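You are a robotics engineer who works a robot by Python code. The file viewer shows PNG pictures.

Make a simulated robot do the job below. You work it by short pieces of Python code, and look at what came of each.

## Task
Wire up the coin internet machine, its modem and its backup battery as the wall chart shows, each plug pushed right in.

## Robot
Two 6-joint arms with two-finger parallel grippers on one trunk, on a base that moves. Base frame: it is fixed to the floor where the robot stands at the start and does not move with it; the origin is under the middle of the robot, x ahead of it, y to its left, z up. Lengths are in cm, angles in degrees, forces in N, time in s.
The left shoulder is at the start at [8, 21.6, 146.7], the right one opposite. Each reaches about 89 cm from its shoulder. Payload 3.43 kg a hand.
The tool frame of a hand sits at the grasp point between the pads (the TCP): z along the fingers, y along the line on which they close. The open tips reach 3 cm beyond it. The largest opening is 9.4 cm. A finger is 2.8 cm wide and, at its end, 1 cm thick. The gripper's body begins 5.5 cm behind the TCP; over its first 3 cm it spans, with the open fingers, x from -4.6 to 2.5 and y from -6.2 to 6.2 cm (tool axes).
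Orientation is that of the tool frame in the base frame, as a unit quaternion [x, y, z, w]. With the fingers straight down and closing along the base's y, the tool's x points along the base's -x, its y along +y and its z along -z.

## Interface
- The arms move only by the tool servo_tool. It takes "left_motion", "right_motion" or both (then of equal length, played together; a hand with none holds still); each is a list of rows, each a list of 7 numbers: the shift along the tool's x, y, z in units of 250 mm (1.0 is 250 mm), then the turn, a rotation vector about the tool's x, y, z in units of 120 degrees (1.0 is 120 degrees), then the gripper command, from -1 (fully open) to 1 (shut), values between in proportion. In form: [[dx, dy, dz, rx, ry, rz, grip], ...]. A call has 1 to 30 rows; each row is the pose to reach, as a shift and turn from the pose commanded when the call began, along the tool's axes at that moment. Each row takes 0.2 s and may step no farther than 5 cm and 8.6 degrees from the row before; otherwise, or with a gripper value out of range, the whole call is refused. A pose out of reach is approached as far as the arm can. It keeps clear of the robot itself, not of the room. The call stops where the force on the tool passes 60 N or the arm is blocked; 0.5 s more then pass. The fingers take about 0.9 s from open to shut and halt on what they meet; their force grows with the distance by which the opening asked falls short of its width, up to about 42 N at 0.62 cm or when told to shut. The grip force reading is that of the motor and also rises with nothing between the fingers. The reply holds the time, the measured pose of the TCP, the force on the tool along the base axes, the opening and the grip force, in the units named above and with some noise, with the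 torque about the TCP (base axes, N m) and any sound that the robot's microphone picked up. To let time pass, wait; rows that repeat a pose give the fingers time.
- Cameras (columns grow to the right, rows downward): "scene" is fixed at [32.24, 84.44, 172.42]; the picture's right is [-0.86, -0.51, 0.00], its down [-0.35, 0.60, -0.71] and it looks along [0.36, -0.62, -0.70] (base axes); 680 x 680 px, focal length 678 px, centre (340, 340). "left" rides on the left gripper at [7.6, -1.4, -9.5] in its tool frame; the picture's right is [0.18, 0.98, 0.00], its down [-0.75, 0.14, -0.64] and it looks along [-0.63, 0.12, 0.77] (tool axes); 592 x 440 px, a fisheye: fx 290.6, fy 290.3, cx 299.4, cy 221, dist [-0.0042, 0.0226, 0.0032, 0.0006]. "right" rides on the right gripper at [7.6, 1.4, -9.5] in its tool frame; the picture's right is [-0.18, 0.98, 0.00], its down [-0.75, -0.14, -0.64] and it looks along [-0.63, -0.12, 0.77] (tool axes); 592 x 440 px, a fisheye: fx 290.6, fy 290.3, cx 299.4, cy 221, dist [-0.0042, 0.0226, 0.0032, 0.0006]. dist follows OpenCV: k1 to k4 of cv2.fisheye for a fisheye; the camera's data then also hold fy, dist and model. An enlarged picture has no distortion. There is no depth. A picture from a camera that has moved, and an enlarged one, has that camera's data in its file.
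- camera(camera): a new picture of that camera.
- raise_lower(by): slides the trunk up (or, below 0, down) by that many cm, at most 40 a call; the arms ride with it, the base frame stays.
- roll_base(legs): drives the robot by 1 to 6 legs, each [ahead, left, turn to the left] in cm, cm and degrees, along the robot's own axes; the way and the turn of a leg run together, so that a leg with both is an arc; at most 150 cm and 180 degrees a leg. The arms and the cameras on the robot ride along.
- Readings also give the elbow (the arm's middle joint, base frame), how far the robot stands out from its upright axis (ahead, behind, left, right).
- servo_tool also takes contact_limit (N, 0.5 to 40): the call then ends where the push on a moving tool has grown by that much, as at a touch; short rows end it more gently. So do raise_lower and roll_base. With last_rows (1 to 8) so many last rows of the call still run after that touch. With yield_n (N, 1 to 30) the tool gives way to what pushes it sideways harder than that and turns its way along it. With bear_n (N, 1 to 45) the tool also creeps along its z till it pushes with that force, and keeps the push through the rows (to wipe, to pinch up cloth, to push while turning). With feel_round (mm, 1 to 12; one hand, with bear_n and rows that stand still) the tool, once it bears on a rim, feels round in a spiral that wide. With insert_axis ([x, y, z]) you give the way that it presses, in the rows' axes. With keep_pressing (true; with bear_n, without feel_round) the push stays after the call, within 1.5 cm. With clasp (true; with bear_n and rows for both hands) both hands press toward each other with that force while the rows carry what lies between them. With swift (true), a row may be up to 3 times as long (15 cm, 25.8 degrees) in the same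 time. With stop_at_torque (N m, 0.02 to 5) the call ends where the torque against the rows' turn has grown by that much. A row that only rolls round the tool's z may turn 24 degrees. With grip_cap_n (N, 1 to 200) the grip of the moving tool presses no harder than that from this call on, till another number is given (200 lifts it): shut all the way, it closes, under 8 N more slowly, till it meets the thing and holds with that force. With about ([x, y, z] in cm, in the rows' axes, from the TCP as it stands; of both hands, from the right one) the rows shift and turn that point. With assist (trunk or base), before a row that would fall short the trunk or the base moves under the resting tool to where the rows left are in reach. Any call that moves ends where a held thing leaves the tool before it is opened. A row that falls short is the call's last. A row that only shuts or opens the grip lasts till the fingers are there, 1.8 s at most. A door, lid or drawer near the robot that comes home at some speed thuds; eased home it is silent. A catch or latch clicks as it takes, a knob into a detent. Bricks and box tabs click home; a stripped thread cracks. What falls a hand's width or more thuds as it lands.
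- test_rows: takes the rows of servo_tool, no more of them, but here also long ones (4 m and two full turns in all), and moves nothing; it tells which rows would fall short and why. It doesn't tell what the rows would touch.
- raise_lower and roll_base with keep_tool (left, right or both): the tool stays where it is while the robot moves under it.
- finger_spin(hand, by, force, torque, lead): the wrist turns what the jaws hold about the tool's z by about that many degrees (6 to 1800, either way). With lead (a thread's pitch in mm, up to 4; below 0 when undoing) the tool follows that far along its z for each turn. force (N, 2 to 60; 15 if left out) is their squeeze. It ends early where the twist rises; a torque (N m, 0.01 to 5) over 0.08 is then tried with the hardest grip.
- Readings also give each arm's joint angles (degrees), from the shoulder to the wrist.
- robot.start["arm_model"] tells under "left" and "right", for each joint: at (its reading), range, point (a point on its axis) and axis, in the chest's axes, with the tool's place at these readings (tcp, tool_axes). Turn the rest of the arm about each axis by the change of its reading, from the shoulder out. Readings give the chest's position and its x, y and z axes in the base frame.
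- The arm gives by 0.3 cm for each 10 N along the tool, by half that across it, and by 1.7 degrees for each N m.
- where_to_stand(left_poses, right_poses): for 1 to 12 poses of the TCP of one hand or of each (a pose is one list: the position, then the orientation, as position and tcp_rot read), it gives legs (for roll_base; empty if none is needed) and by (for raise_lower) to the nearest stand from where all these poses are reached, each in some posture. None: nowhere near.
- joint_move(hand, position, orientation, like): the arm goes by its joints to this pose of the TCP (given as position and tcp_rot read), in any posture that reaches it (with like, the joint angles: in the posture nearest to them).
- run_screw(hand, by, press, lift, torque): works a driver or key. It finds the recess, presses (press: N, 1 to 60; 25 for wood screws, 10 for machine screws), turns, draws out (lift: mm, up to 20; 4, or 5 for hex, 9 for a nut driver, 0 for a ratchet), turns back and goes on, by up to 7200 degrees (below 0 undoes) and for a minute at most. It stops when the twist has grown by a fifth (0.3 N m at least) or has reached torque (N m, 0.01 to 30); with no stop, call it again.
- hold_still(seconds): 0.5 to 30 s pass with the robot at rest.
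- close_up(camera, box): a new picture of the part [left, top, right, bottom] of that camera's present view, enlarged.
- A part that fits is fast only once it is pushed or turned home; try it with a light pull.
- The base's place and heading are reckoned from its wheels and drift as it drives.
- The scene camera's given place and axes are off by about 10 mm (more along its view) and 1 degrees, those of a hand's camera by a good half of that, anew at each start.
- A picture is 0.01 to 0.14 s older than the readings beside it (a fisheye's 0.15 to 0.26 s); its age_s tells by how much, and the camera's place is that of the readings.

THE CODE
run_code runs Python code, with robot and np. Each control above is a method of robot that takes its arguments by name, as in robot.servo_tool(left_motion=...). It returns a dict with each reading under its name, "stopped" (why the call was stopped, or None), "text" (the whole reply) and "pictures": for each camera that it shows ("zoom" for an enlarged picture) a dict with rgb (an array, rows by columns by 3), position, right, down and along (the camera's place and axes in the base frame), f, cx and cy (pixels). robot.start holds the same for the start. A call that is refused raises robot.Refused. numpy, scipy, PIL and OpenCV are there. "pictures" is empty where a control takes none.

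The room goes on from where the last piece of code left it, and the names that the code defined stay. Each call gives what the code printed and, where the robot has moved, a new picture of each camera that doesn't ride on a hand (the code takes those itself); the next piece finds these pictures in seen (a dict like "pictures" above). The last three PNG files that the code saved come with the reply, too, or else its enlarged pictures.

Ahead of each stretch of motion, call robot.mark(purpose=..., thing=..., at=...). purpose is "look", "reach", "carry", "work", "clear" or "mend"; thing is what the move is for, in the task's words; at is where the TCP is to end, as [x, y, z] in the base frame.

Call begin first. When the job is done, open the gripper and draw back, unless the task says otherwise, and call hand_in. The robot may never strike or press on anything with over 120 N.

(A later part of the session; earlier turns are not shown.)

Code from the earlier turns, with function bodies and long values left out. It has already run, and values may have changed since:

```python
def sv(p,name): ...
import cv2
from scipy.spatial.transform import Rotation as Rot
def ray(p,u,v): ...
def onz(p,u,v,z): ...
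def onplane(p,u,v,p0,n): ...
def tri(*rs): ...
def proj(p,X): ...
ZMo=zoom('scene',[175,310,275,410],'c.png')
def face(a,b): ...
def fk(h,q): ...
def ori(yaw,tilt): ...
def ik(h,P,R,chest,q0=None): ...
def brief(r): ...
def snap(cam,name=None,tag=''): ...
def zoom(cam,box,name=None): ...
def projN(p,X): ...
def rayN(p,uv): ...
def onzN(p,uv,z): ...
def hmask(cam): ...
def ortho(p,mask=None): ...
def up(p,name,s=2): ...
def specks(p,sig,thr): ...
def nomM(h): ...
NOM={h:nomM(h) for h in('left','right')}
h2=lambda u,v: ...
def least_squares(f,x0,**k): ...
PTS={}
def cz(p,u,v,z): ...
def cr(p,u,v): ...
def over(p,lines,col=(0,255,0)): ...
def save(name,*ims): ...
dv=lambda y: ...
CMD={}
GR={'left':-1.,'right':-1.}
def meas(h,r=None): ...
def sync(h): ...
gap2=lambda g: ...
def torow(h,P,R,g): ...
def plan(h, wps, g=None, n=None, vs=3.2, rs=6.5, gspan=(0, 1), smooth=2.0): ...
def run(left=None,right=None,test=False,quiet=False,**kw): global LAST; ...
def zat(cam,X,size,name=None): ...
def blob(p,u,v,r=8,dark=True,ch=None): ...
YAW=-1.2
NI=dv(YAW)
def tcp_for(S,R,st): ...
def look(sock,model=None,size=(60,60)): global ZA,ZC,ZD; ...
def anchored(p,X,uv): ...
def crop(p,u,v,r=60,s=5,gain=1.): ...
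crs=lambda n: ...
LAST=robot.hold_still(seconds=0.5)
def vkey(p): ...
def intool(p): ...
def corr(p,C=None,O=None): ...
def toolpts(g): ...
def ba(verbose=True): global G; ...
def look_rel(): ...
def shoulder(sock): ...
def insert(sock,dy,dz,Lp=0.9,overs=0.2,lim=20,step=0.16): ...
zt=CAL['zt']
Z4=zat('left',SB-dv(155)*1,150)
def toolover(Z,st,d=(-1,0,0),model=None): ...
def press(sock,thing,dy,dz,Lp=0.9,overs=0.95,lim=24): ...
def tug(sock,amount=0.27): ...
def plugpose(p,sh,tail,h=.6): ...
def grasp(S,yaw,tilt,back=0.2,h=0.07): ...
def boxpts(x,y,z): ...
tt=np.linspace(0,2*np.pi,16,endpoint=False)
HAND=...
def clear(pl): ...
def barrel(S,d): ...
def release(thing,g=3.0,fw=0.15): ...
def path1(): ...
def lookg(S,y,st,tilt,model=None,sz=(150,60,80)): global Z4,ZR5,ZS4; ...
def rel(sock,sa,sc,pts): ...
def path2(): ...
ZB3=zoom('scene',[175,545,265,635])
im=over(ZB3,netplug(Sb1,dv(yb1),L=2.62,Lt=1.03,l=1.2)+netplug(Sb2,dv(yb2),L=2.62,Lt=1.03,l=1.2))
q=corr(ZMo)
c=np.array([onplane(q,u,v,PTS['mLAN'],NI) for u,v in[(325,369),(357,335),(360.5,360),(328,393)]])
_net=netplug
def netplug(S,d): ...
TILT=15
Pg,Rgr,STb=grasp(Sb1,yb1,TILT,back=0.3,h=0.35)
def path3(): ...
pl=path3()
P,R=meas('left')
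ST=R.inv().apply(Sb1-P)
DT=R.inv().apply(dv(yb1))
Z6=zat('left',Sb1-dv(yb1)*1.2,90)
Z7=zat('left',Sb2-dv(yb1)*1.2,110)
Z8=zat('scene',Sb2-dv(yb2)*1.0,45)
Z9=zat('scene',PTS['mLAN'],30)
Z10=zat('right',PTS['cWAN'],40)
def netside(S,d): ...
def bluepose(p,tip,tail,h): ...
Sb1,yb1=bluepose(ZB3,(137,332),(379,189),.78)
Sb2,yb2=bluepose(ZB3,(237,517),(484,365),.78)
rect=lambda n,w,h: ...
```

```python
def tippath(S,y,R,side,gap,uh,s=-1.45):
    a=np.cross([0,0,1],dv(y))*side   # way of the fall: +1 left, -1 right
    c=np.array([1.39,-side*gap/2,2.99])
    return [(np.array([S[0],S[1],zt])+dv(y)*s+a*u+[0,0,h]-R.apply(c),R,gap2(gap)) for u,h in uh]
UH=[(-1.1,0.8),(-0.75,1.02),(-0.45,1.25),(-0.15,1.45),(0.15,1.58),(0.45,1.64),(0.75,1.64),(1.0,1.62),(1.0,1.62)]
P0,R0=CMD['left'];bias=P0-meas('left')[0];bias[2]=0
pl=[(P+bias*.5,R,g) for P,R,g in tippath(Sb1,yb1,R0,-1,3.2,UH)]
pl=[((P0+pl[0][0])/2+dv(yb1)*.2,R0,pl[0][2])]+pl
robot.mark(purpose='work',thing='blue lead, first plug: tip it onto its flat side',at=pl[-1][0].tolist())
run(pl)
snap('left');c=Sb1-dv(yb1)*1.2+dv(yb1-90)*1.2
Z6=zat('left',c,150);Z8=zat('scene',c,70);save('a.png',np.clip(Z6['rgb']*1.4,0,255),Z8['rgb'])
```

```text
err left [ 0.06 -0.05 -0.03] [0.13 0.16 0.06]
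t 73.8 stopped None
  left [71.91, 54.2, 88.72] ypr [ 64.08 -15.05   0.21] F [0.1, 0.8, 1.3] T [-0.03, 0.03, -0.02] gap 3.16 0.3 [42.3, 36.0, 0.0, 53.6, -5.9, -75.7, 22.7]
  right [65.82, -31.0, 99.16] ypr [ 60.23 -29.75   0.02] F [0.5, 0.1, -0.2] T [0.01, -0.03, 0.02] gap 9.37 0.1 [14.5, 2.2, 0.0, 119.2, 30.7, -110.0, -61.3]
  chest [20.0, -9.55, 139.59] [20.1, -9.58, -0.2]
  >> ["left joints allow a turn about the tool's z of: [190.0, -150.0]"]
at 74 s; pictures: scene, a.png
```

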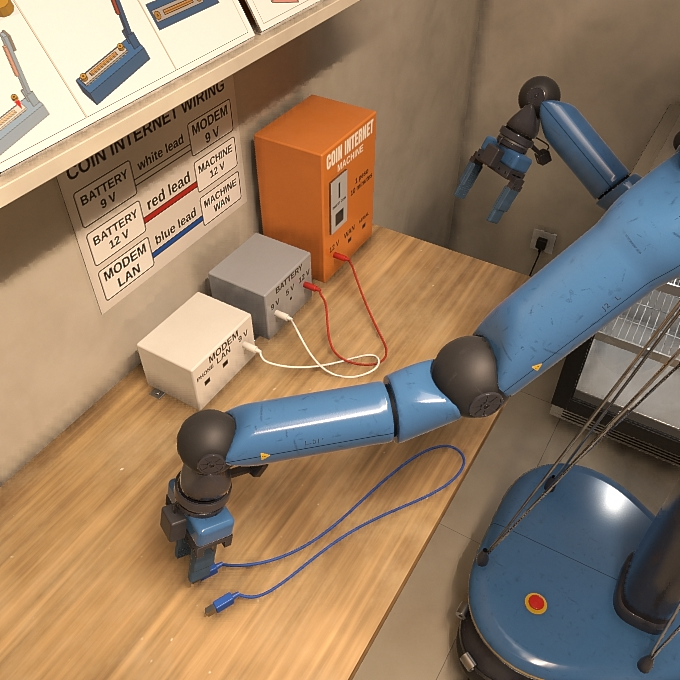

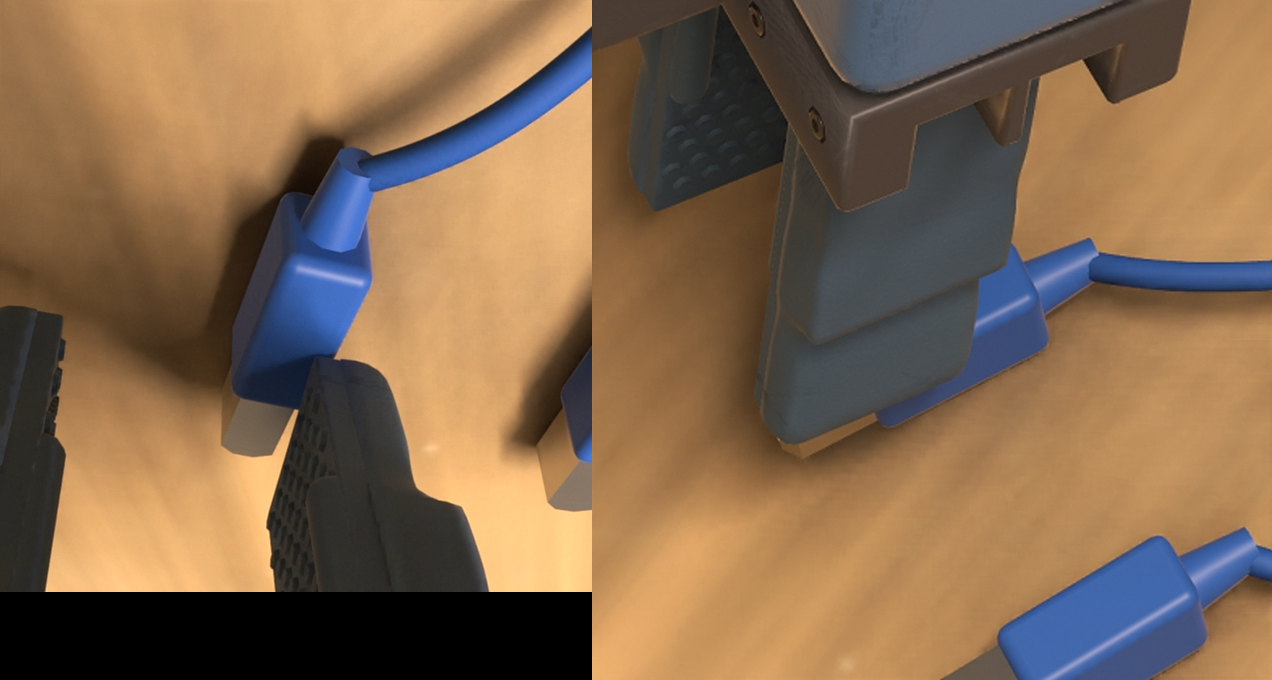

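```python
def netm(S,d,roll=0):
    ls=_net(S,d,W=1.2,H=1.5,L=2.55,w=.85,h=1.17,l=1.3,Lt=1.0);d=np.array(d,float)/np.linalg.norm(d);R=Rot.from_rotvec(d*np.radians(roll))
    return [S+R.apply(l-S) for l in ls]
k,e=tri(cr(Z6,355,162),cr(Z8,1096-592,256));print(k,e,k[2]-zt)
Sn=k+dv(64)*3.55;Sn[2]=zt+.78
save('a.png',over(Z6,netm(Sn,dv(64))),over(Z8,netm(Sn,dv(64))))
P,R=meas('left');c=P+R.apply([1.39,1.58,2.99]);print('corner',(c-Sn)@dv(64),(c-Sn)@dv(-26),c[2]-zt,'moved',(Sn-Sb1)@dv(64),(Sn-Sb1)@dv(-26))
```

```text
[69.11 52.32 84.68] [0.03, 0.03] 0.7996599553483179
corner -1.198837202700374 0.10172755520675902 1.5994983138290308 moved -0.20763412337114623 1.0250071243623906
at 74 s; pictures: a.png
```

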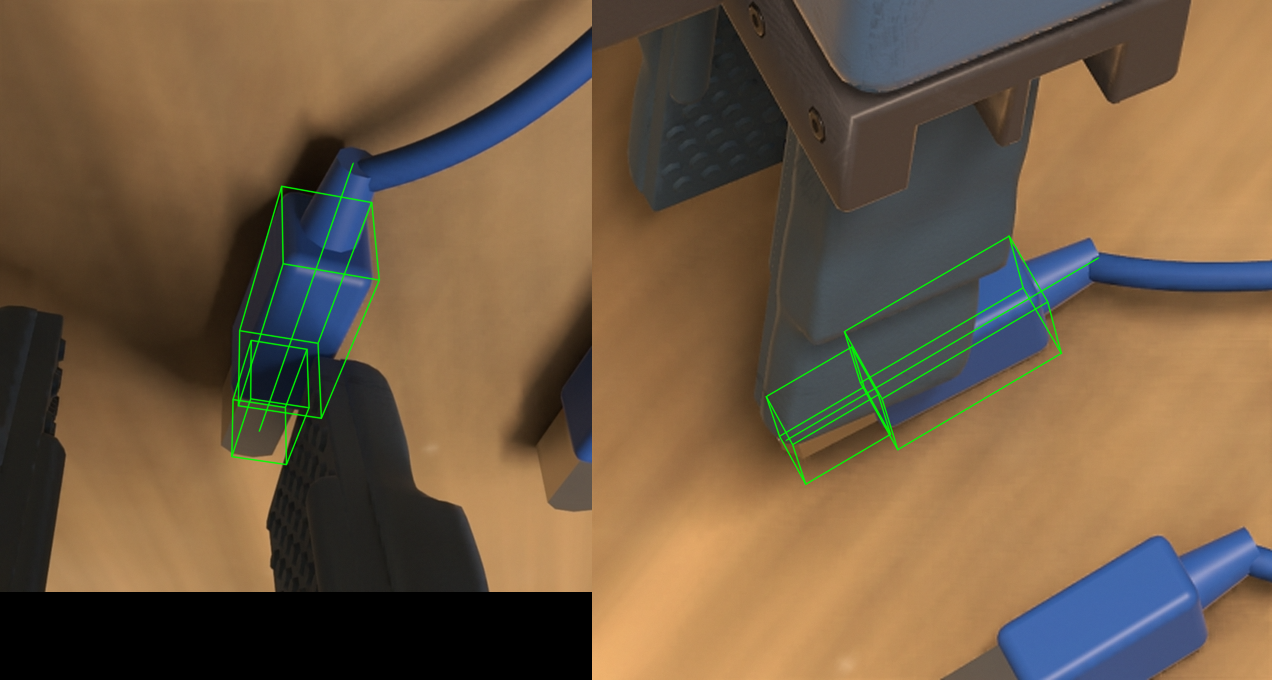

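```python
yn=60.3;Sn=k+dv(yn)*3.55;Sn[2]=zt+.78
P,R=meas('left');cpt=P+R.apply([1.39,1.58,2.99])
tip_edge=[[P+R.apply([1.39,1.58,0]),cpt,P+R.apply([-1.39,1.58,2.99])]]
save('b.png',over(Z6,netm(Sn,dv(yn))+tip_edge),over(Z8,netm(Sn,dv(yn))+tip_edge))
aL=dv(yn+90)
def corner(S,y,side=1,gap=3.16):
    P,R=meas('left');c=P+R.apply([1.39,side*gap/2,2.99]);return np.array([(c-S)@dv(y),(c-S)@dv(y+90)*side,c[2]-zt])
c=corner(Sn,yn);print(c)
P0,R0=CMD['left'];P1=P0+aL*(0.38-c[1])+dv(yn)*(-1.4-c[0])
g=GR['left']
robot.mark(purpose='mend',thing='blue lead, first plug: roll it onto its flat side',at=(P1+aL*1.8+[0,0,-1]).tolist())
run([(P1+[0,0,.05],R0,g),(P1,R0,g)]+[(P1+[0,0,-z],R0,g) for z in(.08,.16,.24,.24)],contact_limit=4)
print(corner(Sn,yn))
snap('left');c=Sn-dv(yn)*1.2
Z6=zat('left',c,120);Z8=zat('scene',c,70);save('a.png',np.clip(Z6['rgb']*1.4,0,255),Z8['rgb'])
```

```text
[-1.2   0.05  1.6 ]
  err left [ 0.01 -0.08  0.19] [0.13 0.16 0.06]
t 75.6 stopped stopped in row 6 (left hand): the force on the tool changed by as much as was asked; the commanded pose now lies on the row's line, as far along as the tool got
  left [71.48, 54.16, 88.7] ypr [ 64.08 -15.05   0.21] F [0.2, 0.8, 1.9] T [0.0, 0.04, 0.05] gap 3.16 0.3 [42.5, 35.4, 0.0, 54.5, -5.9, -76.1, 22.5]
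  right [65.8, -31.01, 99.17] ypr [ 60.23 -29.75   0.02] F [0.2, 1.0, -0.5] T [-0.01, 0.01, 0.0] gap 9.37 0.1 [14.5, 2.2, 0.0, 119.2, 30.7, -110.0, -61.3]
  chest [19.96, -9.57, 139.59] [20.1, -9.58, -0.2]
  >> ["left joints allow a turn about the tool's z of: [190.0, -150.0]", "stopped in row 6 (left hand): the force on the tool changed by as much as was asked; the commanded pose now lies on the row's line, as far along as the tool got"]
[-1.44  0.4   1.58]
at 76 s; pictures: scene, b.png, a.png
```

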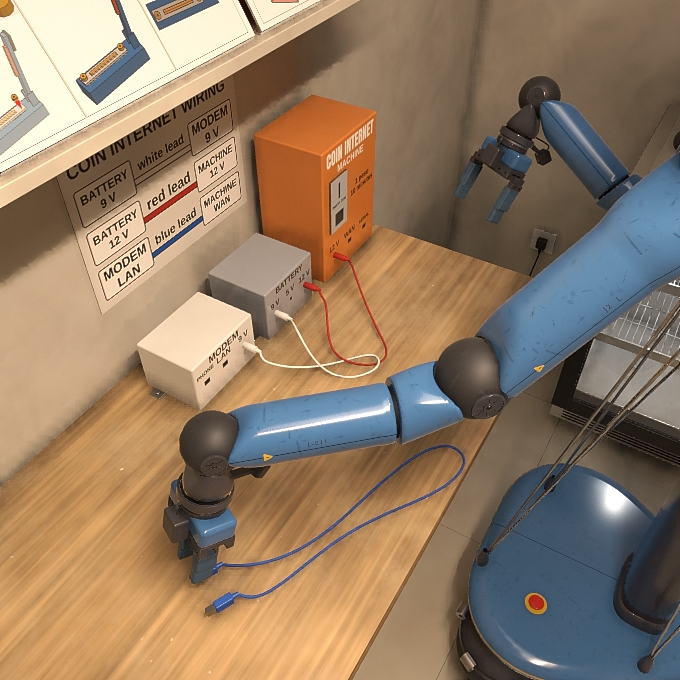

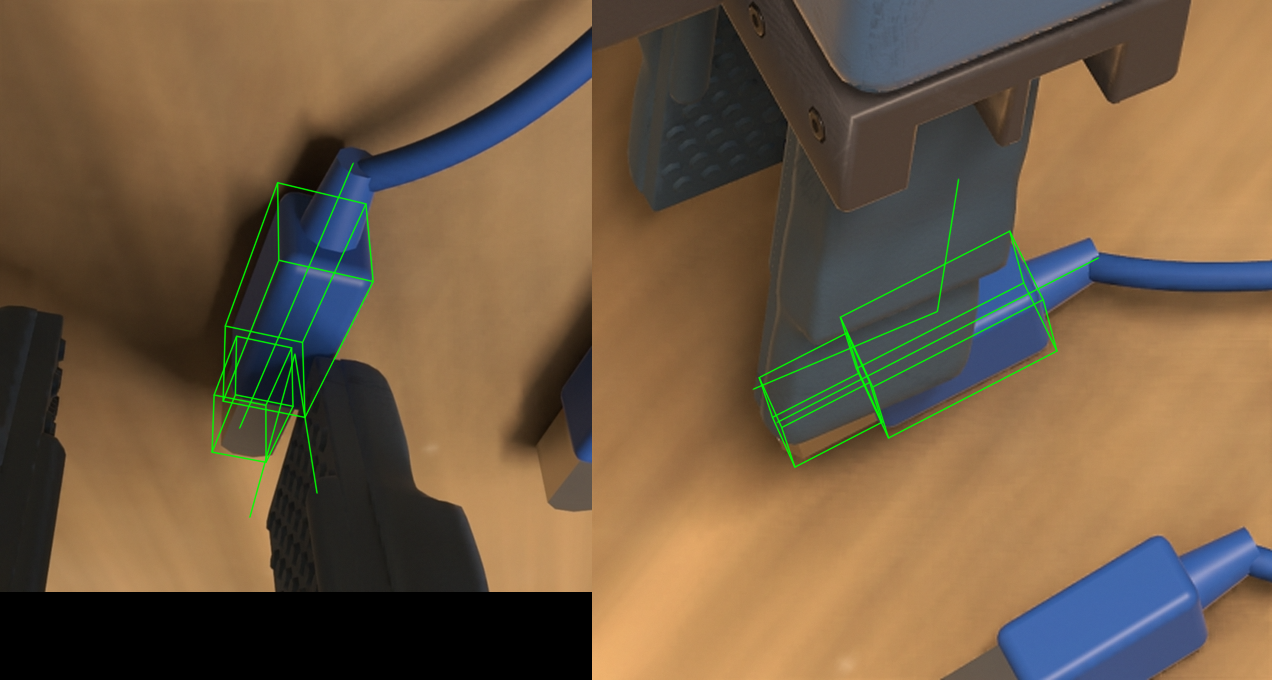

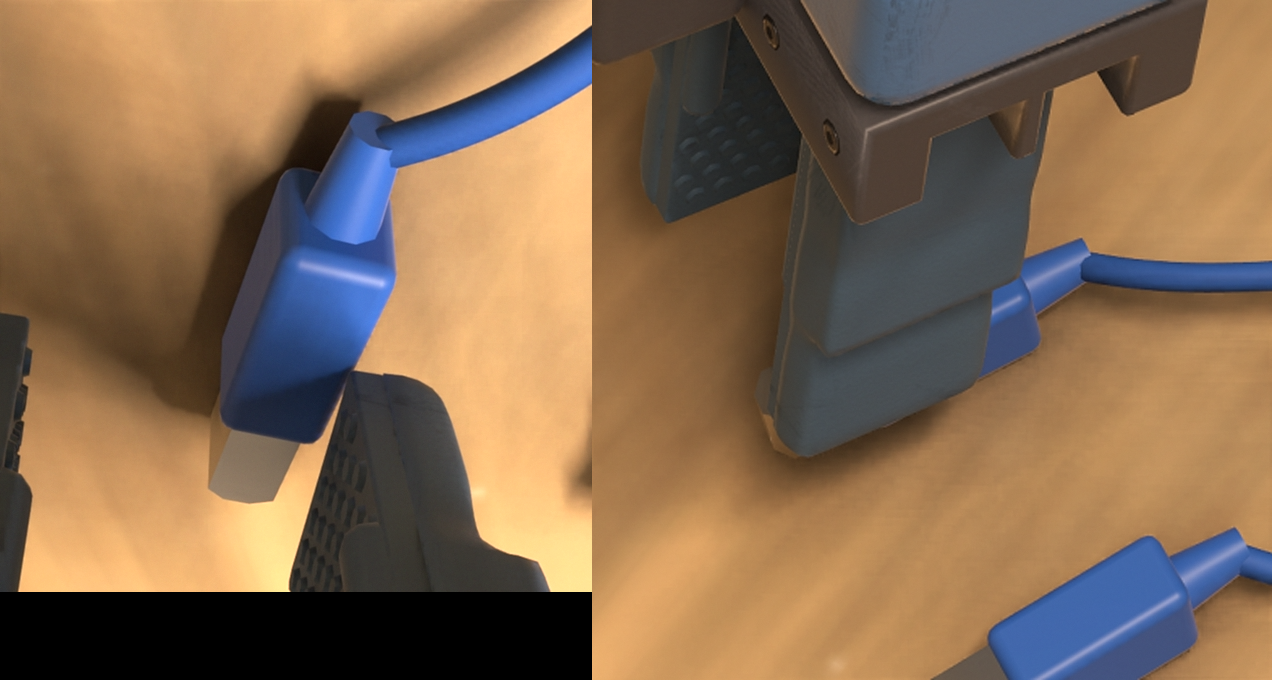

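```python
P0,R0=CMD['left'];g=GR['left']
ARC=[(0.1,-.06),(0.3,-.11),(0.52,-.18),(0.74,-.29),(0.95,-.44),(1.15,-.63),(1.35,-.85),(1.7,-.95),(2.15,-.95),(2.15,-.95)]
run([(P0+aL*u+[0,0,z],R0,g) for u,z in ARC],contact_limit=12)
print(corner(Sn,yn))
snap('left');c=Sn-dv(yn)*1.2+aL
Z6=zat('left',c,130);Z8=zat('scene',c,70);save('a.png',np.clip(Z6['rgb']*1.4,0,255),Z8['rgb'])
```

```text
err left [ 0.09  0.16 -0.02] [-0.01  0.01 -0.06]
t 77.8 stopped None
  left [69.7, 55.39, 87.73] ypr [ 64.02 -15.04   0.22] F [-0.3, 0.3, -0.2] T [-0.01, 0.01, 0.03] gap 3.16 0.0 [44.7, 34.5, 0.0, 54.4, -5.3, -74.8, 20.3]
  right [65.82, -31.0, 99.17] ypr [ 60.23 -29.75   0.02] F [-0.4, -0.2, -0.7] T [0.01, -0.01, -0.01] gap 9.37 0.0 [14.5, 2.2, 0.0, 119.2, 30.7, -110.0, -61.3]
  chest [19.99, -9.54, 139.59] [20.1, -9.58, -0.2]
  >> ["left joints allow a turn about the tool's z of: [190.0, -150.0]"]
[-1.26  2.56  0.61]
at 78 s; pictures: scene, a.png
```

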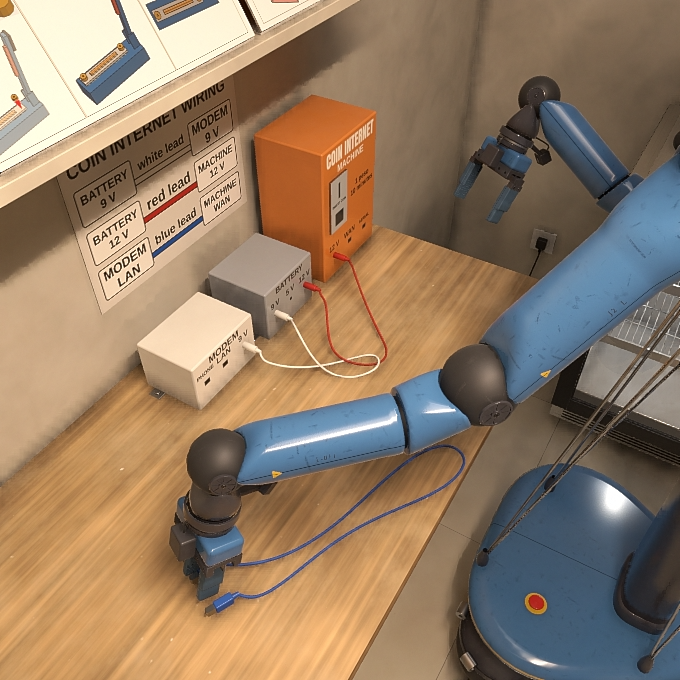

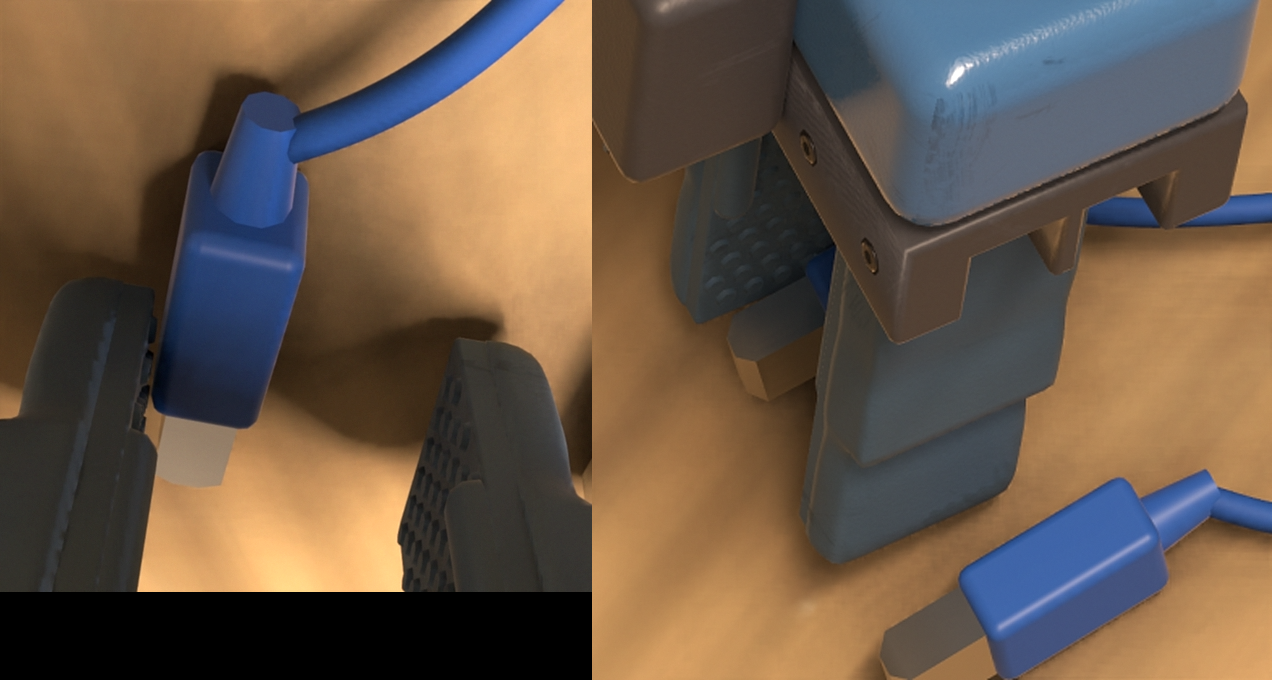

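```python
k=cz(Z6,270,112,zt+.8);t=cz(Z8,739-592,366,zt+.8);d=t-k;yn=float(np.degrees(np.arctan2(d[1],d[0])));print(k,t,yn,np.linalg.norm(d))
Sn=k+dv(yn)*3.55
save('b.png',over(Z6,netm(Sn,dv(yn))),over(Z8,netm(Sn,dv(yn))))
def orr(yaw,tilt,roll): return Rot.from_rotvec(dv(yaw)*np.radians(roll))*ori(yaw,tilt)   # roll>0: hand leans to the plug's right
print(orr(0,0,50).apply([0,0,-1]))
Pq=Sn-dv(yn)*1.7;Pq[2]=zt+1.2+2.99;Rq=ori(yn,0)
pl=plan('left',[(Pq,Rq)],n=5);run(pl,test=True)
Rs=orr(0,0,50);Ps=np.array([76,42,zt+1.3])-Rs.apply([0,-.6,2.99])
for P,R in((Pq,Rq),(Ps,Rs)): print(P,ik('left',P,R,np.array(LAST['chest position']),LAST['left_joint angles']))
```

```text
[68.94 52.46 84.68] [71.47 56.55 84.68] 58.363184346447404 4.8093857702696265
[ 0.   -0.77  0.64]
every row is in reach
[69.91 54.04 88.07] (array([ 45.05,  45.71,   0.  ,  35.73,  -0.  , -81.45,  13.31]), np.float64(2.1353312401240048e-13))
[76.   40.1  87.56] (array([ 14.44,  24.74,   0.  ,  58.31, -50.34, -74.5 ,  -3.96]), np.float64(1.1706156650512895e-10))
at 78 s; pictures: scene, b.png
```

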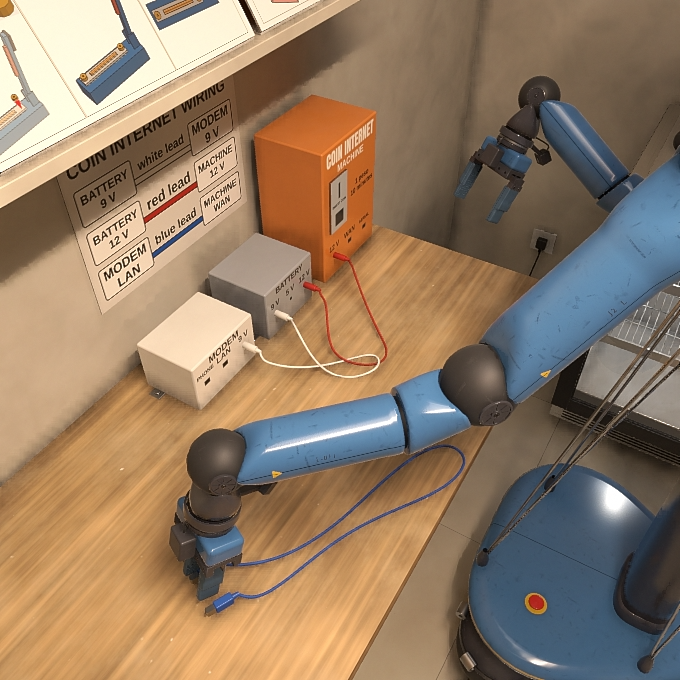

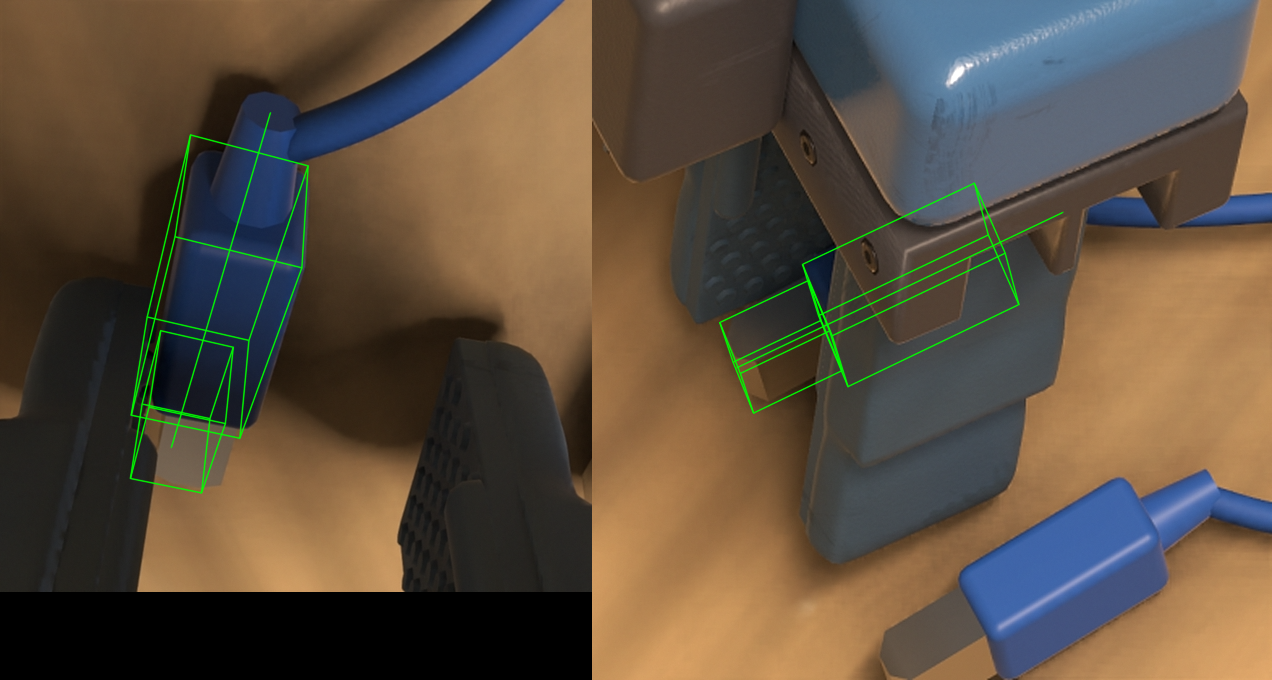

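```python
yn=62.;Sn=t-dv(yn)*1.27+dv(yn+90)*0.15
Pq=Sn-dv(yn)*1.65;Pq[2]=zt+1.17+2.99;Rq=ori(yn,0)
robot.mark(purpose='reach',thing='blue lead, first plug (by its top edge)',at=Pq.tolist())
pl=plan('left',[(Pq,Rq)],n=5,g=gap2(2.4),gspan=(.6,1))
run(pl+[(Pq,Rq,1.0)])
snap('left');c=Sn-dv(yn)*2
Z6=zat('left',c,110);Z8=zat('scene',c,70)
P,R=meas('left');st=R.inv().apply(Sn-P);print(st);st[1]=0
def nett(S,d): 
    return netm(S,d)
save('a.png',np.clip(Z6['rgb']*1.4,0,255),toolover(Z6,st,(-1,0,0),netm),Z8['rgb'])
```

```text
err left [-0.02  0.23  0.03] [ 0.14  0.22 -0.25]
t 79.8 stopped None
  left [69.94, 54.28, 88.07] ypr [61.75 -0.02  0.26] F [-0.6, 0.9, 0.3] T [0.02, 0.01, 0.0] gap 1.1 41.7 [45.4, 46.6, 0.0, 33.8, -0.2, -80.4, 16.6]
  right [65.82, -31.0, 99.17] ypr [ 60.23 -29.75   0.02] F [0.0, -0.7, -0.9] T [0.01, 0.02, 0.01] gap 9.37 0.1 [14.5, 2.2, 0.0, 119.2, 30.7, -110.0, -61.3]
  chest [19.99, -9.55, 139.59] [20.1, -9.58, -0.2]
  >> ["left joints allow a turn about the tool's z of: [190.0, -150.0]"]
[-1.45 -0.14  3.39]
at 80 s; pictures: scene, a.png
```

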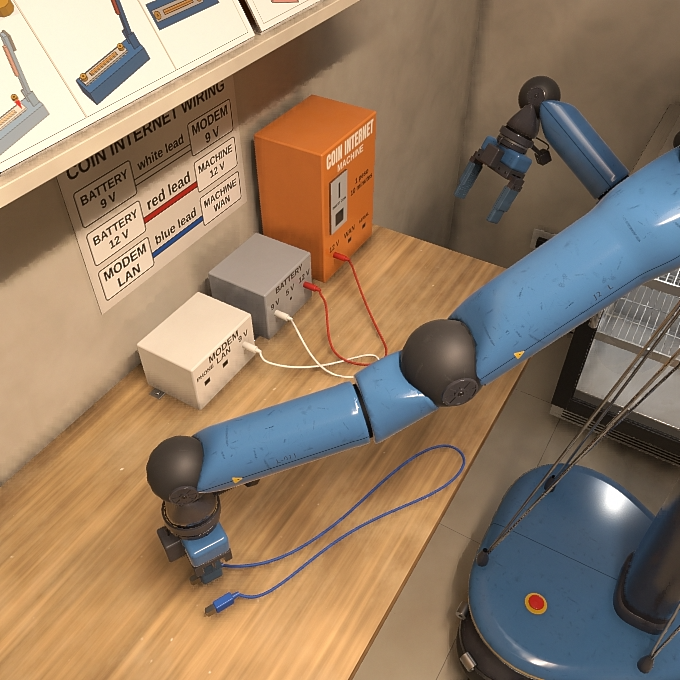

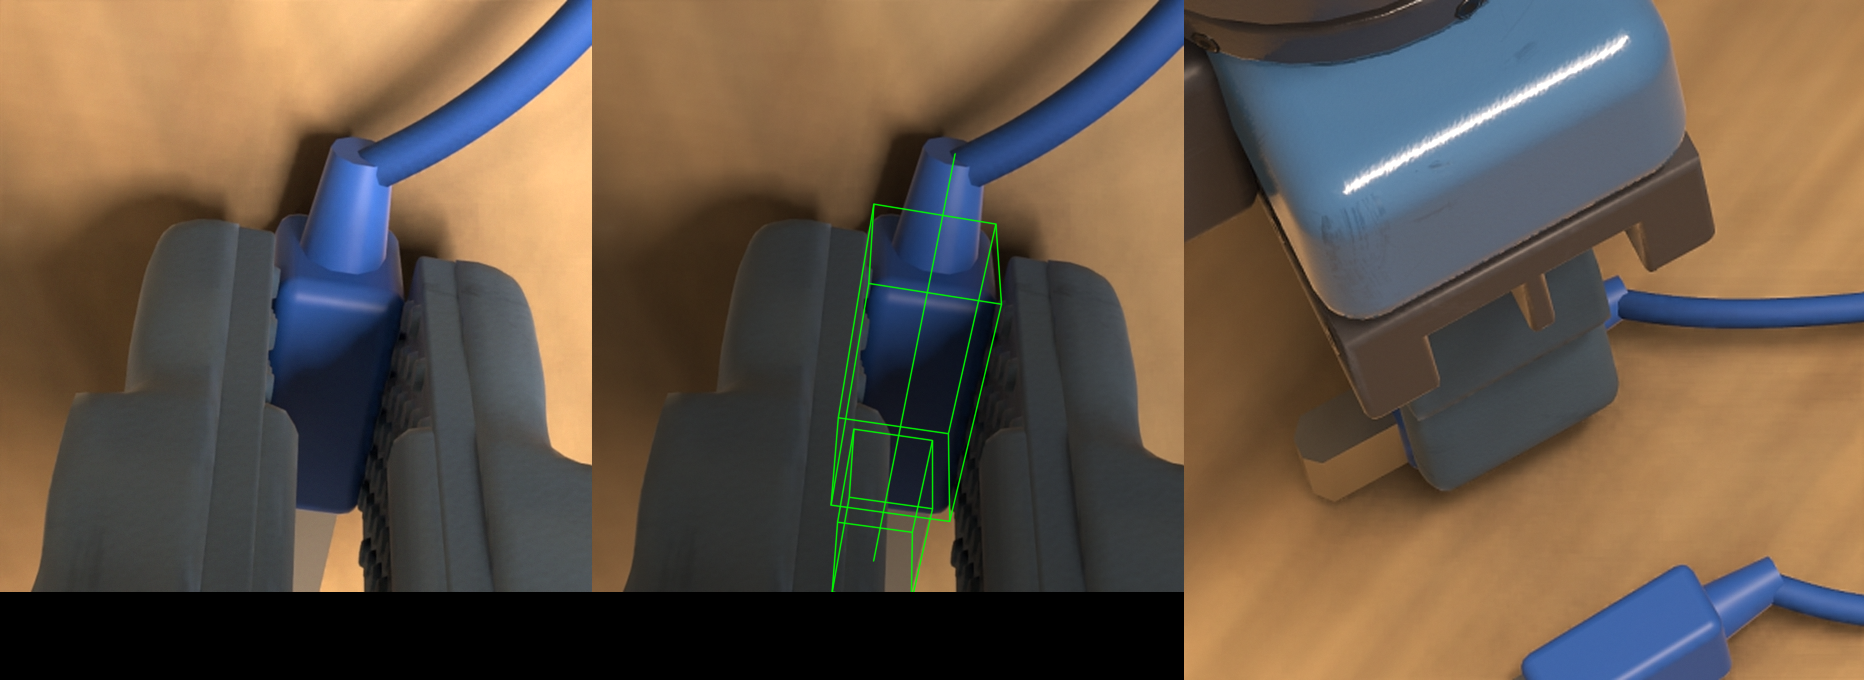

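```python
EDGE=np.array([-0.2,-0.6,4.17]);PHI=52
Rs=orr(0,0,PHI);E0=np.array([76,42,zt]);Ps=E0+[0,0,.55]-Rs.apply(EDGE);P0,R0=CMD['left']
pl=plan('left',[(P0+[0.3,-0.5,1.8],orr(yn-3,0,2)),(Ps+[0,0,1.3],orr(3,0,PHI-2)),(Ps,Rs)],vs=2.5,rs=6)
print(len(pl),[round(float((P+R.apply(EDGE))[2]-zt),1) for P,R,g in pl],clear(pl))
robot.mark(purpose='work',thing='blue lead, first plug: lay it on its flat side',at=(Ps-[0,0,.5]).tolist())
run(pl)
run([(Ps-[0,0,z],Rs,1.0) for z in(.15,.28,.4,.5,.6,.6)],contact_limit=3)
P,R=meas('left');print('edge',P+R.apply(EDGE)-E0)
snap('left');c=P+R.apply([0.5,0,3.4])
Z6=zat('left',c,110);Z8=zat('scene',c,60)
save('a.png',np.clip(Z6['rgb']*1.4,0,255),Z8['rgb'])
```

```text
16 [0.7, 1.3, 1.7, 1.6, 1.5, 1.5, 1.5, 1.5, 1.5, 1.5, 1.5, 1.6, 1.6, 1.5, 1.2, 0.5] {}
  err left [0.08 0.15 0.07] [-0.05 -0.21 -0.1 ]
t 83.5 stopped None
  left [75.88, 39.23, 87.54] ypr [-0.1  -0.21 51.95] F [0.5, -1.2, -0.1] T [0.0, 0.0, 0.0] gap 1.1 41.1 [13.4, 23.9, 0.0, 58.4, -52.6, -74.7, -2.0]
  right [65.82, -30.99, 99.17] ypr [ 60.23 -29.75   0.02] F [-0.7, -0.1, -0.3] T [-0.01, 0.02, -0.02] gap 9.37 0.1 [14.5, 2.2, 0.0, 119.2, 30.7, -110.0, -61.3]
  chest [20.0, -9.53, 139.59] [20.1, -9.57, -0.2]
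  >> ["left joints allow a turn about the tool's z of: [170.0, -170.0]"]
  err left [0.1  0.19 0.27] [-0.05 -0.1  -0.05]
t 85.2 stopped stopped in row 6 (left hand): the force on the tool changed by as much as was asked; the commanded pose now lies on the row's line, as far along as the tool got
  left [75.9, 39.27, 87.14] ypr [-0.05 -0.1  51.95] F [-0.1, 1.1, 1.0] T [-0.02, 0.02, 0.02] gap 1.1 41.5 [13.4, 24.3, 0.0, 57.1, -52.9, -74.2, -1.1]
  right [65.8, -31.01, 99.16] ypr [ 60.23 -29.75   0.02] F [0.0, -0.5, 0.3] T [-0.01, -0.05, 0.02] gap 9.37 0.0 [14.5, 2.2, 0.0, 119.2, 30.7, -110.0, -61.3]
  chest [19.97, -9.56, 139.59] [20.1, -9.57, -0.2]
  >> ["left joints allow a turn about the tool's z of: [170.0, -170.0]", "stopped in row 6 (left hand): the force on the tool changed by as much as was asked; the commanded pose now lies on the row's line, as far along as the tool got"]
edge [0.11 0.18 0.22]
at 85 s; pictures: scene, a.png
```

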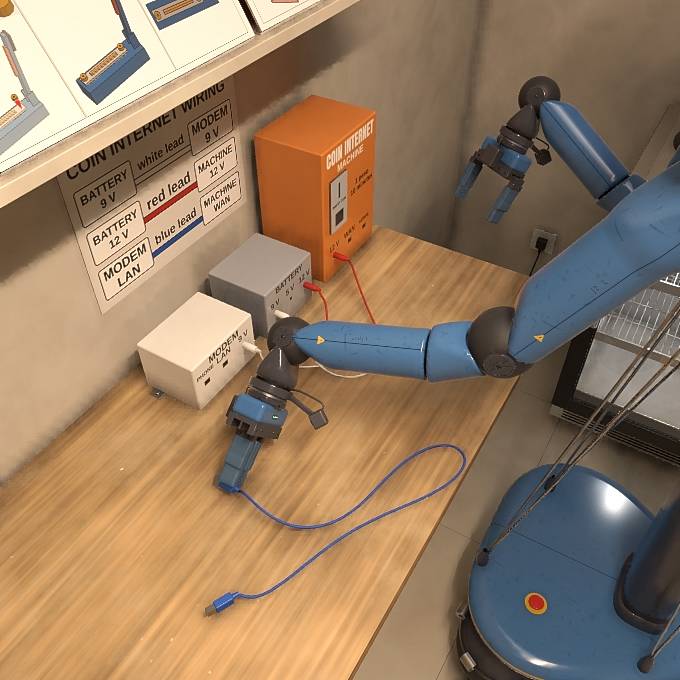

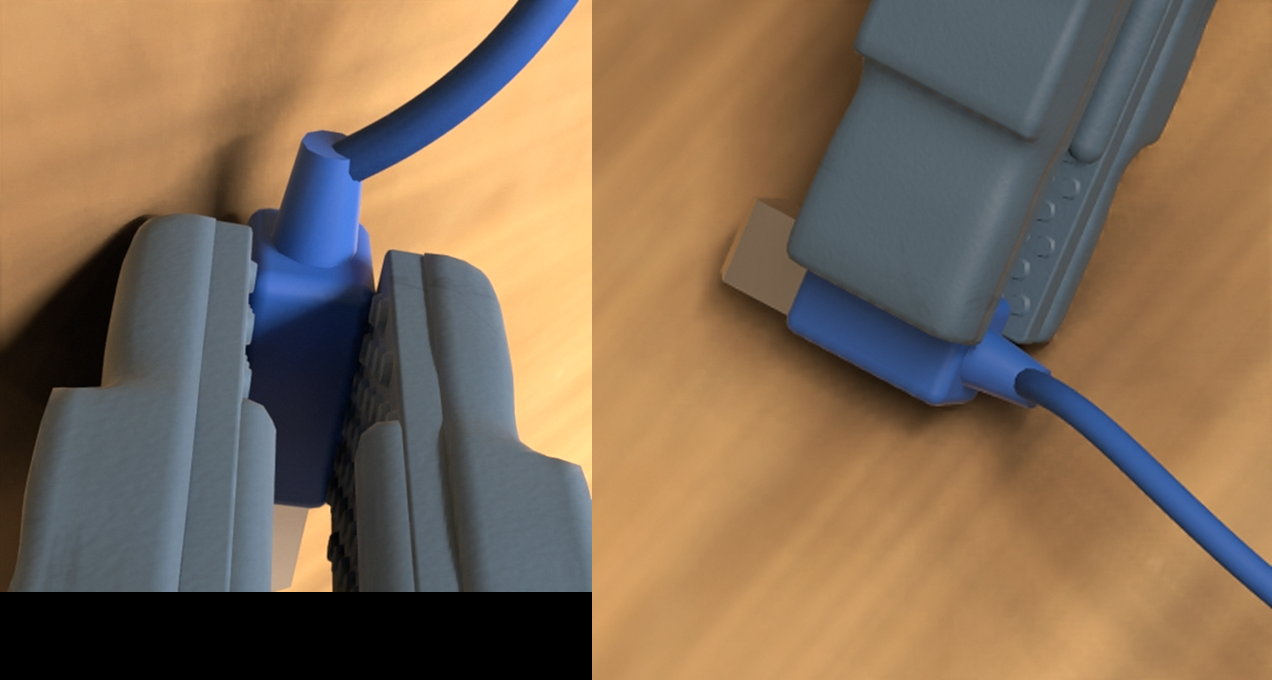

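```python
P0,R0=CMD['left'];g=gap2(1.45)
pl=[(P0+[0,0,.04],R0,g),(P0+[0,0,.04],R0,g)]+[(P0+[0,-u,.06],R0,g) for u in(.3,.8,1.3,1.3,1.3)]
run(pl)
snap('left');c=E0+[-.5,-.6,.7]
Z6=zat('left',c,120);Z8=zat('scene',c,60)
save('a.png',np.clip(Z6['rgb']*1.4,0,255),Z8['rgb'])
```

```text
err left [-0.02  0.17 -0.09] [ 0.41 -0.05 -0.15]
t 86.8 stopped None
  left [75.88, 38.14, 87.11] ypr [-0.2  -0.16 52.36] F [-0.1, 2.9, 3.2] T [0.16, 0.05, -0.03] gap 1.42 0.2 [11.9, 23.8, 0.0, 58.0, -53.2, -75.5, -0.6]
  right [65.8, -31.0, 99.18] ypr [ 60.23 -29.75   0.02] F [0.9, 1.0, 0.0] T [-0.01, 0.03, 0.01] gap 9.37 0.1 [14.5, 2.2, 0.0, 119.2, 30.7, -110.0, -61.3]
  chest [19.96, -9.54, 139.59] [20.1, -9.58, -0.2]
  >> ["left joints allow a turn about the tool's z of: [170.0, -170.0]"]
at 87 s; pictures: scene, a.png
```

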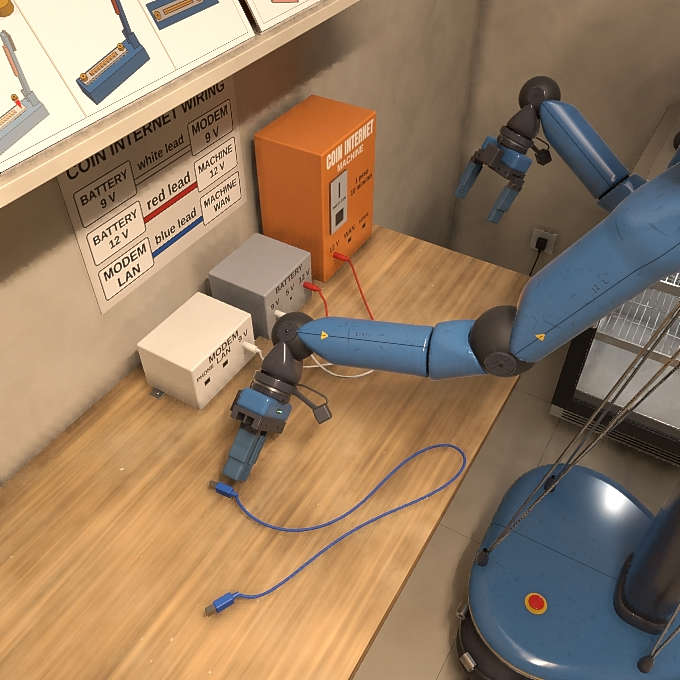

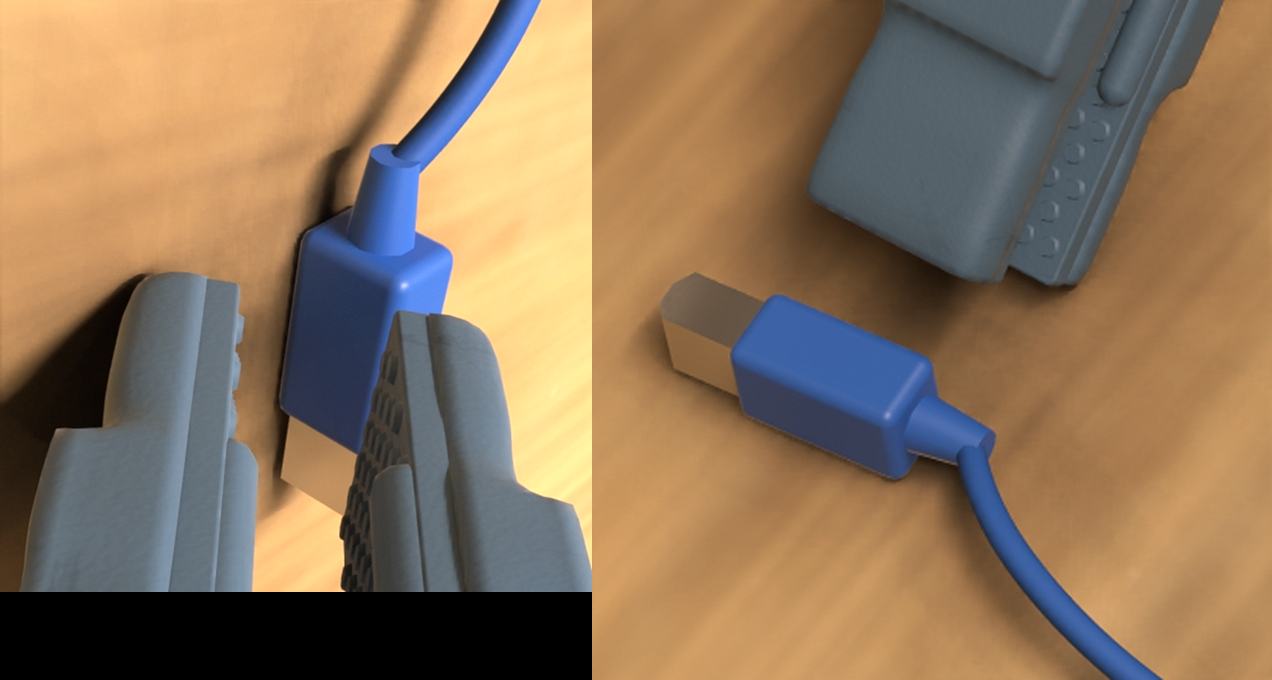

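```python
k,e=tri(cr(Z6,395,157),cr(Z8,395,448));print(k,e,k[2]-zt)
Sn,yn=bluepose(Z8,(82,320),(395,448),.8);print(Sn,yn)
save('b.png',over(Z6,netm(Sn,dv(yn))),over(Z8,netm(Sn,dv(yn))))
TILT=45
Pg,Rgr,STb=grasp(Sn,yn,TILT,back=0.25,h=0.25);print(Pg,STb,clear([(Pg,Rgr)]))
HAND['bar']=boxpts((-2.5,2.5),(-4.78,4.78),(-10.5,-5.5));HAND['ring']=np.array([(4.0*np.cos(t),4.0*np.sin(t),z) for t in tt for z in(-11,-14,-20.5)])
def side(yaw,roll,pitch=0,tilt=45): return Rot.from_rotvec(dv(yaw+90)*np.radians(pitch))*orr(yaw,tilt,roll)
Rm=side(YAW,-88.3,1);Pm=tcp_for(PTS['mLAN'],Rm,STb);print(Pm,clear([(Pm,Rm)]))
ch=np.array(LAST['chest position']);q=LAST['left_joint angles']
q,e=ik('left',Pg,Rgr,ch,q);print('grasp',q,e)
for a in np.linspace(0,1,7)[1:]:
    R=side(YAW,-88.3*a,a);S=Sn+(PTS['mLAN']-NI*6+[0,0,12]-Sn)*a;q,e=ik('left',tcp_for(S,R,STb),R,ch,q);print(round(a,2),q,round(e,2),clear([(tcp_for(S,R,STb),R)]))
for dz in(-10,-11): print(dz,ik('left',Pm,Rm,ch+[0,0,dz],q),ik('left',Pm+NI,Rm,ch+[0,0,dz],q))
P,R=meas('right');print('right lowest',min((P+R.apply([x,y,3]))[2] for x in(-1.4,1.4) for y in(-5.7,5.7))-zt)
# WAN from the right, base turned
Rw=side(YAW,88.3,1);Pw=tcp_for(PTS['cWAN'],Rw,STb);print(Pw,clear([(Pw,Rw)]))
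for hd in(-25,-30):
    Z=Rot.from_euler('z',-hd,degrees=True);c=ch+[0,0,-10];print(hd,ik('left',Z.apply(Pw+NI-c),Z*Rw,np.zeros(3),[-20,35,0,50,-80,-80,30]))
```

```text
[73.82 42.45 84.73] [0.04, 0.04] 0.8516553220334089
4.845344071209599
[77.33 42.78 84.68] 5.434599395025809
[74.   42.46 87.22] [-0.57 -0.    4.17] {('cam', 'table'): 0.98}
[85.8  26.86 89.  ] {('bar', 'table'): 0.47, ('ring', 'table'): 1.46}
grasp [ 42.59  11.99   0.    78.89  30.82 -56.47 -46.43] 1.9105055898537907e-14
0.17 [ 44.78  16.93   0.    75.93  41.94 -70.98 -46.11] 0.0 {}
0.33 [ 44.69  19.39   0.    74.32  49.67 -78.5  -37.03] 0.0 {}
0.5 [ 44.18  21.28   0.    71.73  58.41 -83.35 -28.18] 0.0 {}
0.67 [ 43.06  22.28   0.    68.98  67.88 -85.84 -19.6 ] 0.0 {}
0.83 [ 41.16  22.25   0.    66.79  77.91 -86.18 -11.33] 0.0 {}
1.0 [ 38.31  21.14   0.    65.66  88.39 -84.42  -3.51] 0.0 {}
-10 (array([ 34.16,  33.41,   0.  ,  41.72,  90.62, -80.2 , -15.24]), np.float64(2.7145782442836293e-08)) (array([ 33.54,  36.04,   0.  ,  36.98,  91.17, -79.64, -17.39]), np.float64(2.911540143538391e-13))
-11 (array([ 34.16,  32.36,   0.  ,  45.48,  90.15, -80.18, -12.49]), np.float64(1.6223367102997072e-09)) (array([ 33.54,  34.72,   0.  ,  41.3 ,  90.62, -79.59, -14.34]), np.float64(4.447784011189883e-14))
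right lowest 12.000952203572922
[ 84.8  -19.84  89.05] {('bar', 'table'): 0.53, ('ring', 'table'): 1.51, ('cam', 'table'): 1.52}
-25 (array([-24.52,  35.52,   0.  ,  38.03, -87.21, -92.65,  17.05]), np.float64(2.016409962994755e-09))
-30 (array([-19.59,  29.74,   0.  ,  48.2 , -87.41, -92.92,  12.67]), np.float64(4.0166281868218567e-10))
at 87 s; pictures: b.png
```

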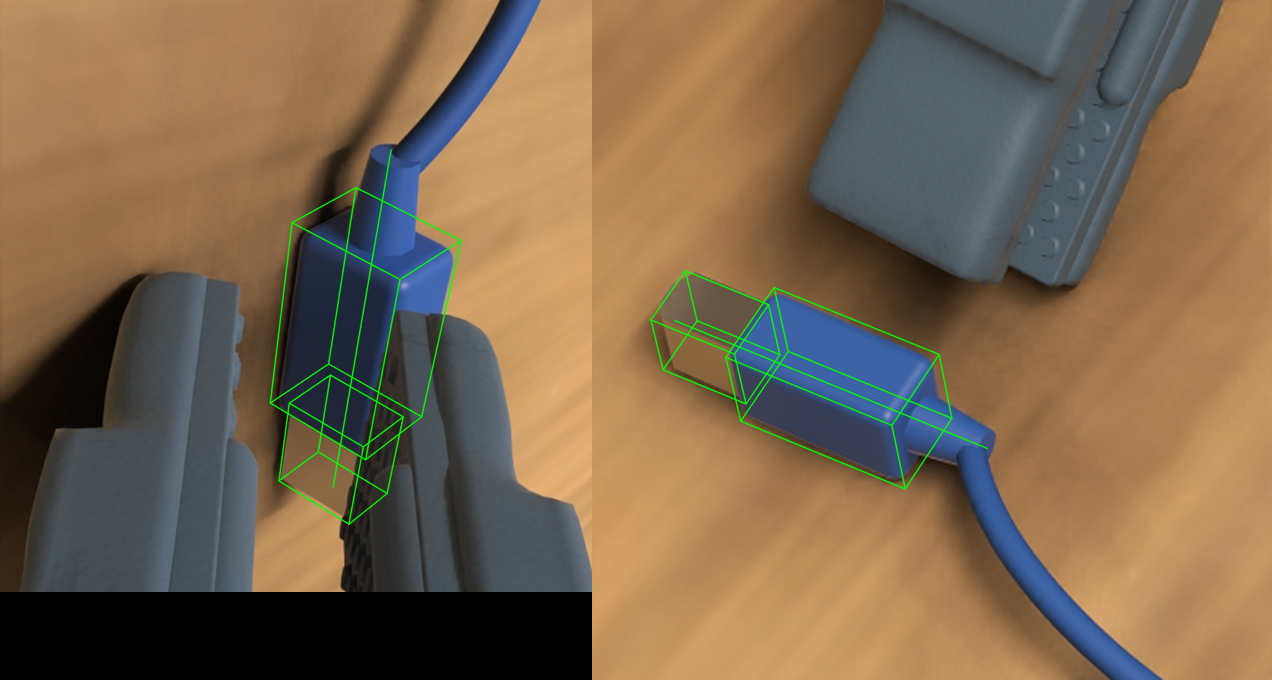

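```python
HAND['cam']=np.array([NOM['left'][0]+NOM['left'][1]@np.array([a,b,c]) for a in(-1.5,1.5) for b in(-1.7,1.7) for c in(-3.3,.5)])
P0,R0=CMD['left']
pl=plan('left',[(P0+[0,0,2.0],orr(0,3,48)),(Pg+[0,0,2.3],orr(yn,43,2)),(Pg,Rgr)],vs=1.6,g=gap2(3.2),gspan=(.2,.6),smooth=1.5)
def fing(P,R,g):
    w=(1-g)*4.7/2;return np.array([P+R.apply([x,s*(w+t),3]) for x in(-1.4,1.4) for s in(-1,1) for t in(0,1)])
print(len(pl),[round(float(fing(*x)[:,2].min()-zt),1) for x in pl],clear(pl))
robot.mark(purpose='reach',thing='blue lead, first plug',at=Pg.tolist())
run(pl+[pl[-1]]*2)
snap('left');c=Sn-dv(yn)*1.5
Z6=zat('left',c,140);Z8=zat('scene',c+[0,0,1],70)
P,R=meas('left');print(R.inv().apply(Sn-P),STb)
save('a.png',over(Z6,netm(Sn,dv(yn))),over(Z8,netm(Sn,dv(yn))))
```

```text
14 [0.6, 1.4, 1.9, 1.7, 1.5, 1.5, 1.5, 1.6, 1.7, 2.0, 2.2, 1.6, 0.7, 0.2] {('cam', 'table'): 2.74}
  err left [-0.13  0.11 -0.07] [ 0.09 -0.11  0.06]
t 90.1 stopped None
  left [73.87, 42.57, 87.15] ypr [  5.42 -45.12   0.11] F [0.5, 0.4, -0.4] T [0.02, 0.0, 0.03] gap 3.06 0.1 [43.0, 12.0, 0.0, 78.7, 31.0, -56.2, -46.8]
  right [65.82, -30.99, 99.17] ypr [ 60.23 -29.75   0.02] F [-0.4, 0.8, -0.1] T [0.0, 0.01, 0.02] gap 9.37 0.0 [14.5, 2.2, 0.0, 119.2, 30.7, -110.0, -61.3]
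  chest [19.99, -9.54, 139.59] [20.1, -9.58, -0.2]
  >> ["left joints allow a turn about the tool's z of: [120.0, -220.0]"]
[-0.69 -0.13  4.2 ] [-0.57 -0.    4.17]
at 90 s; pictures: scene, a.png
```

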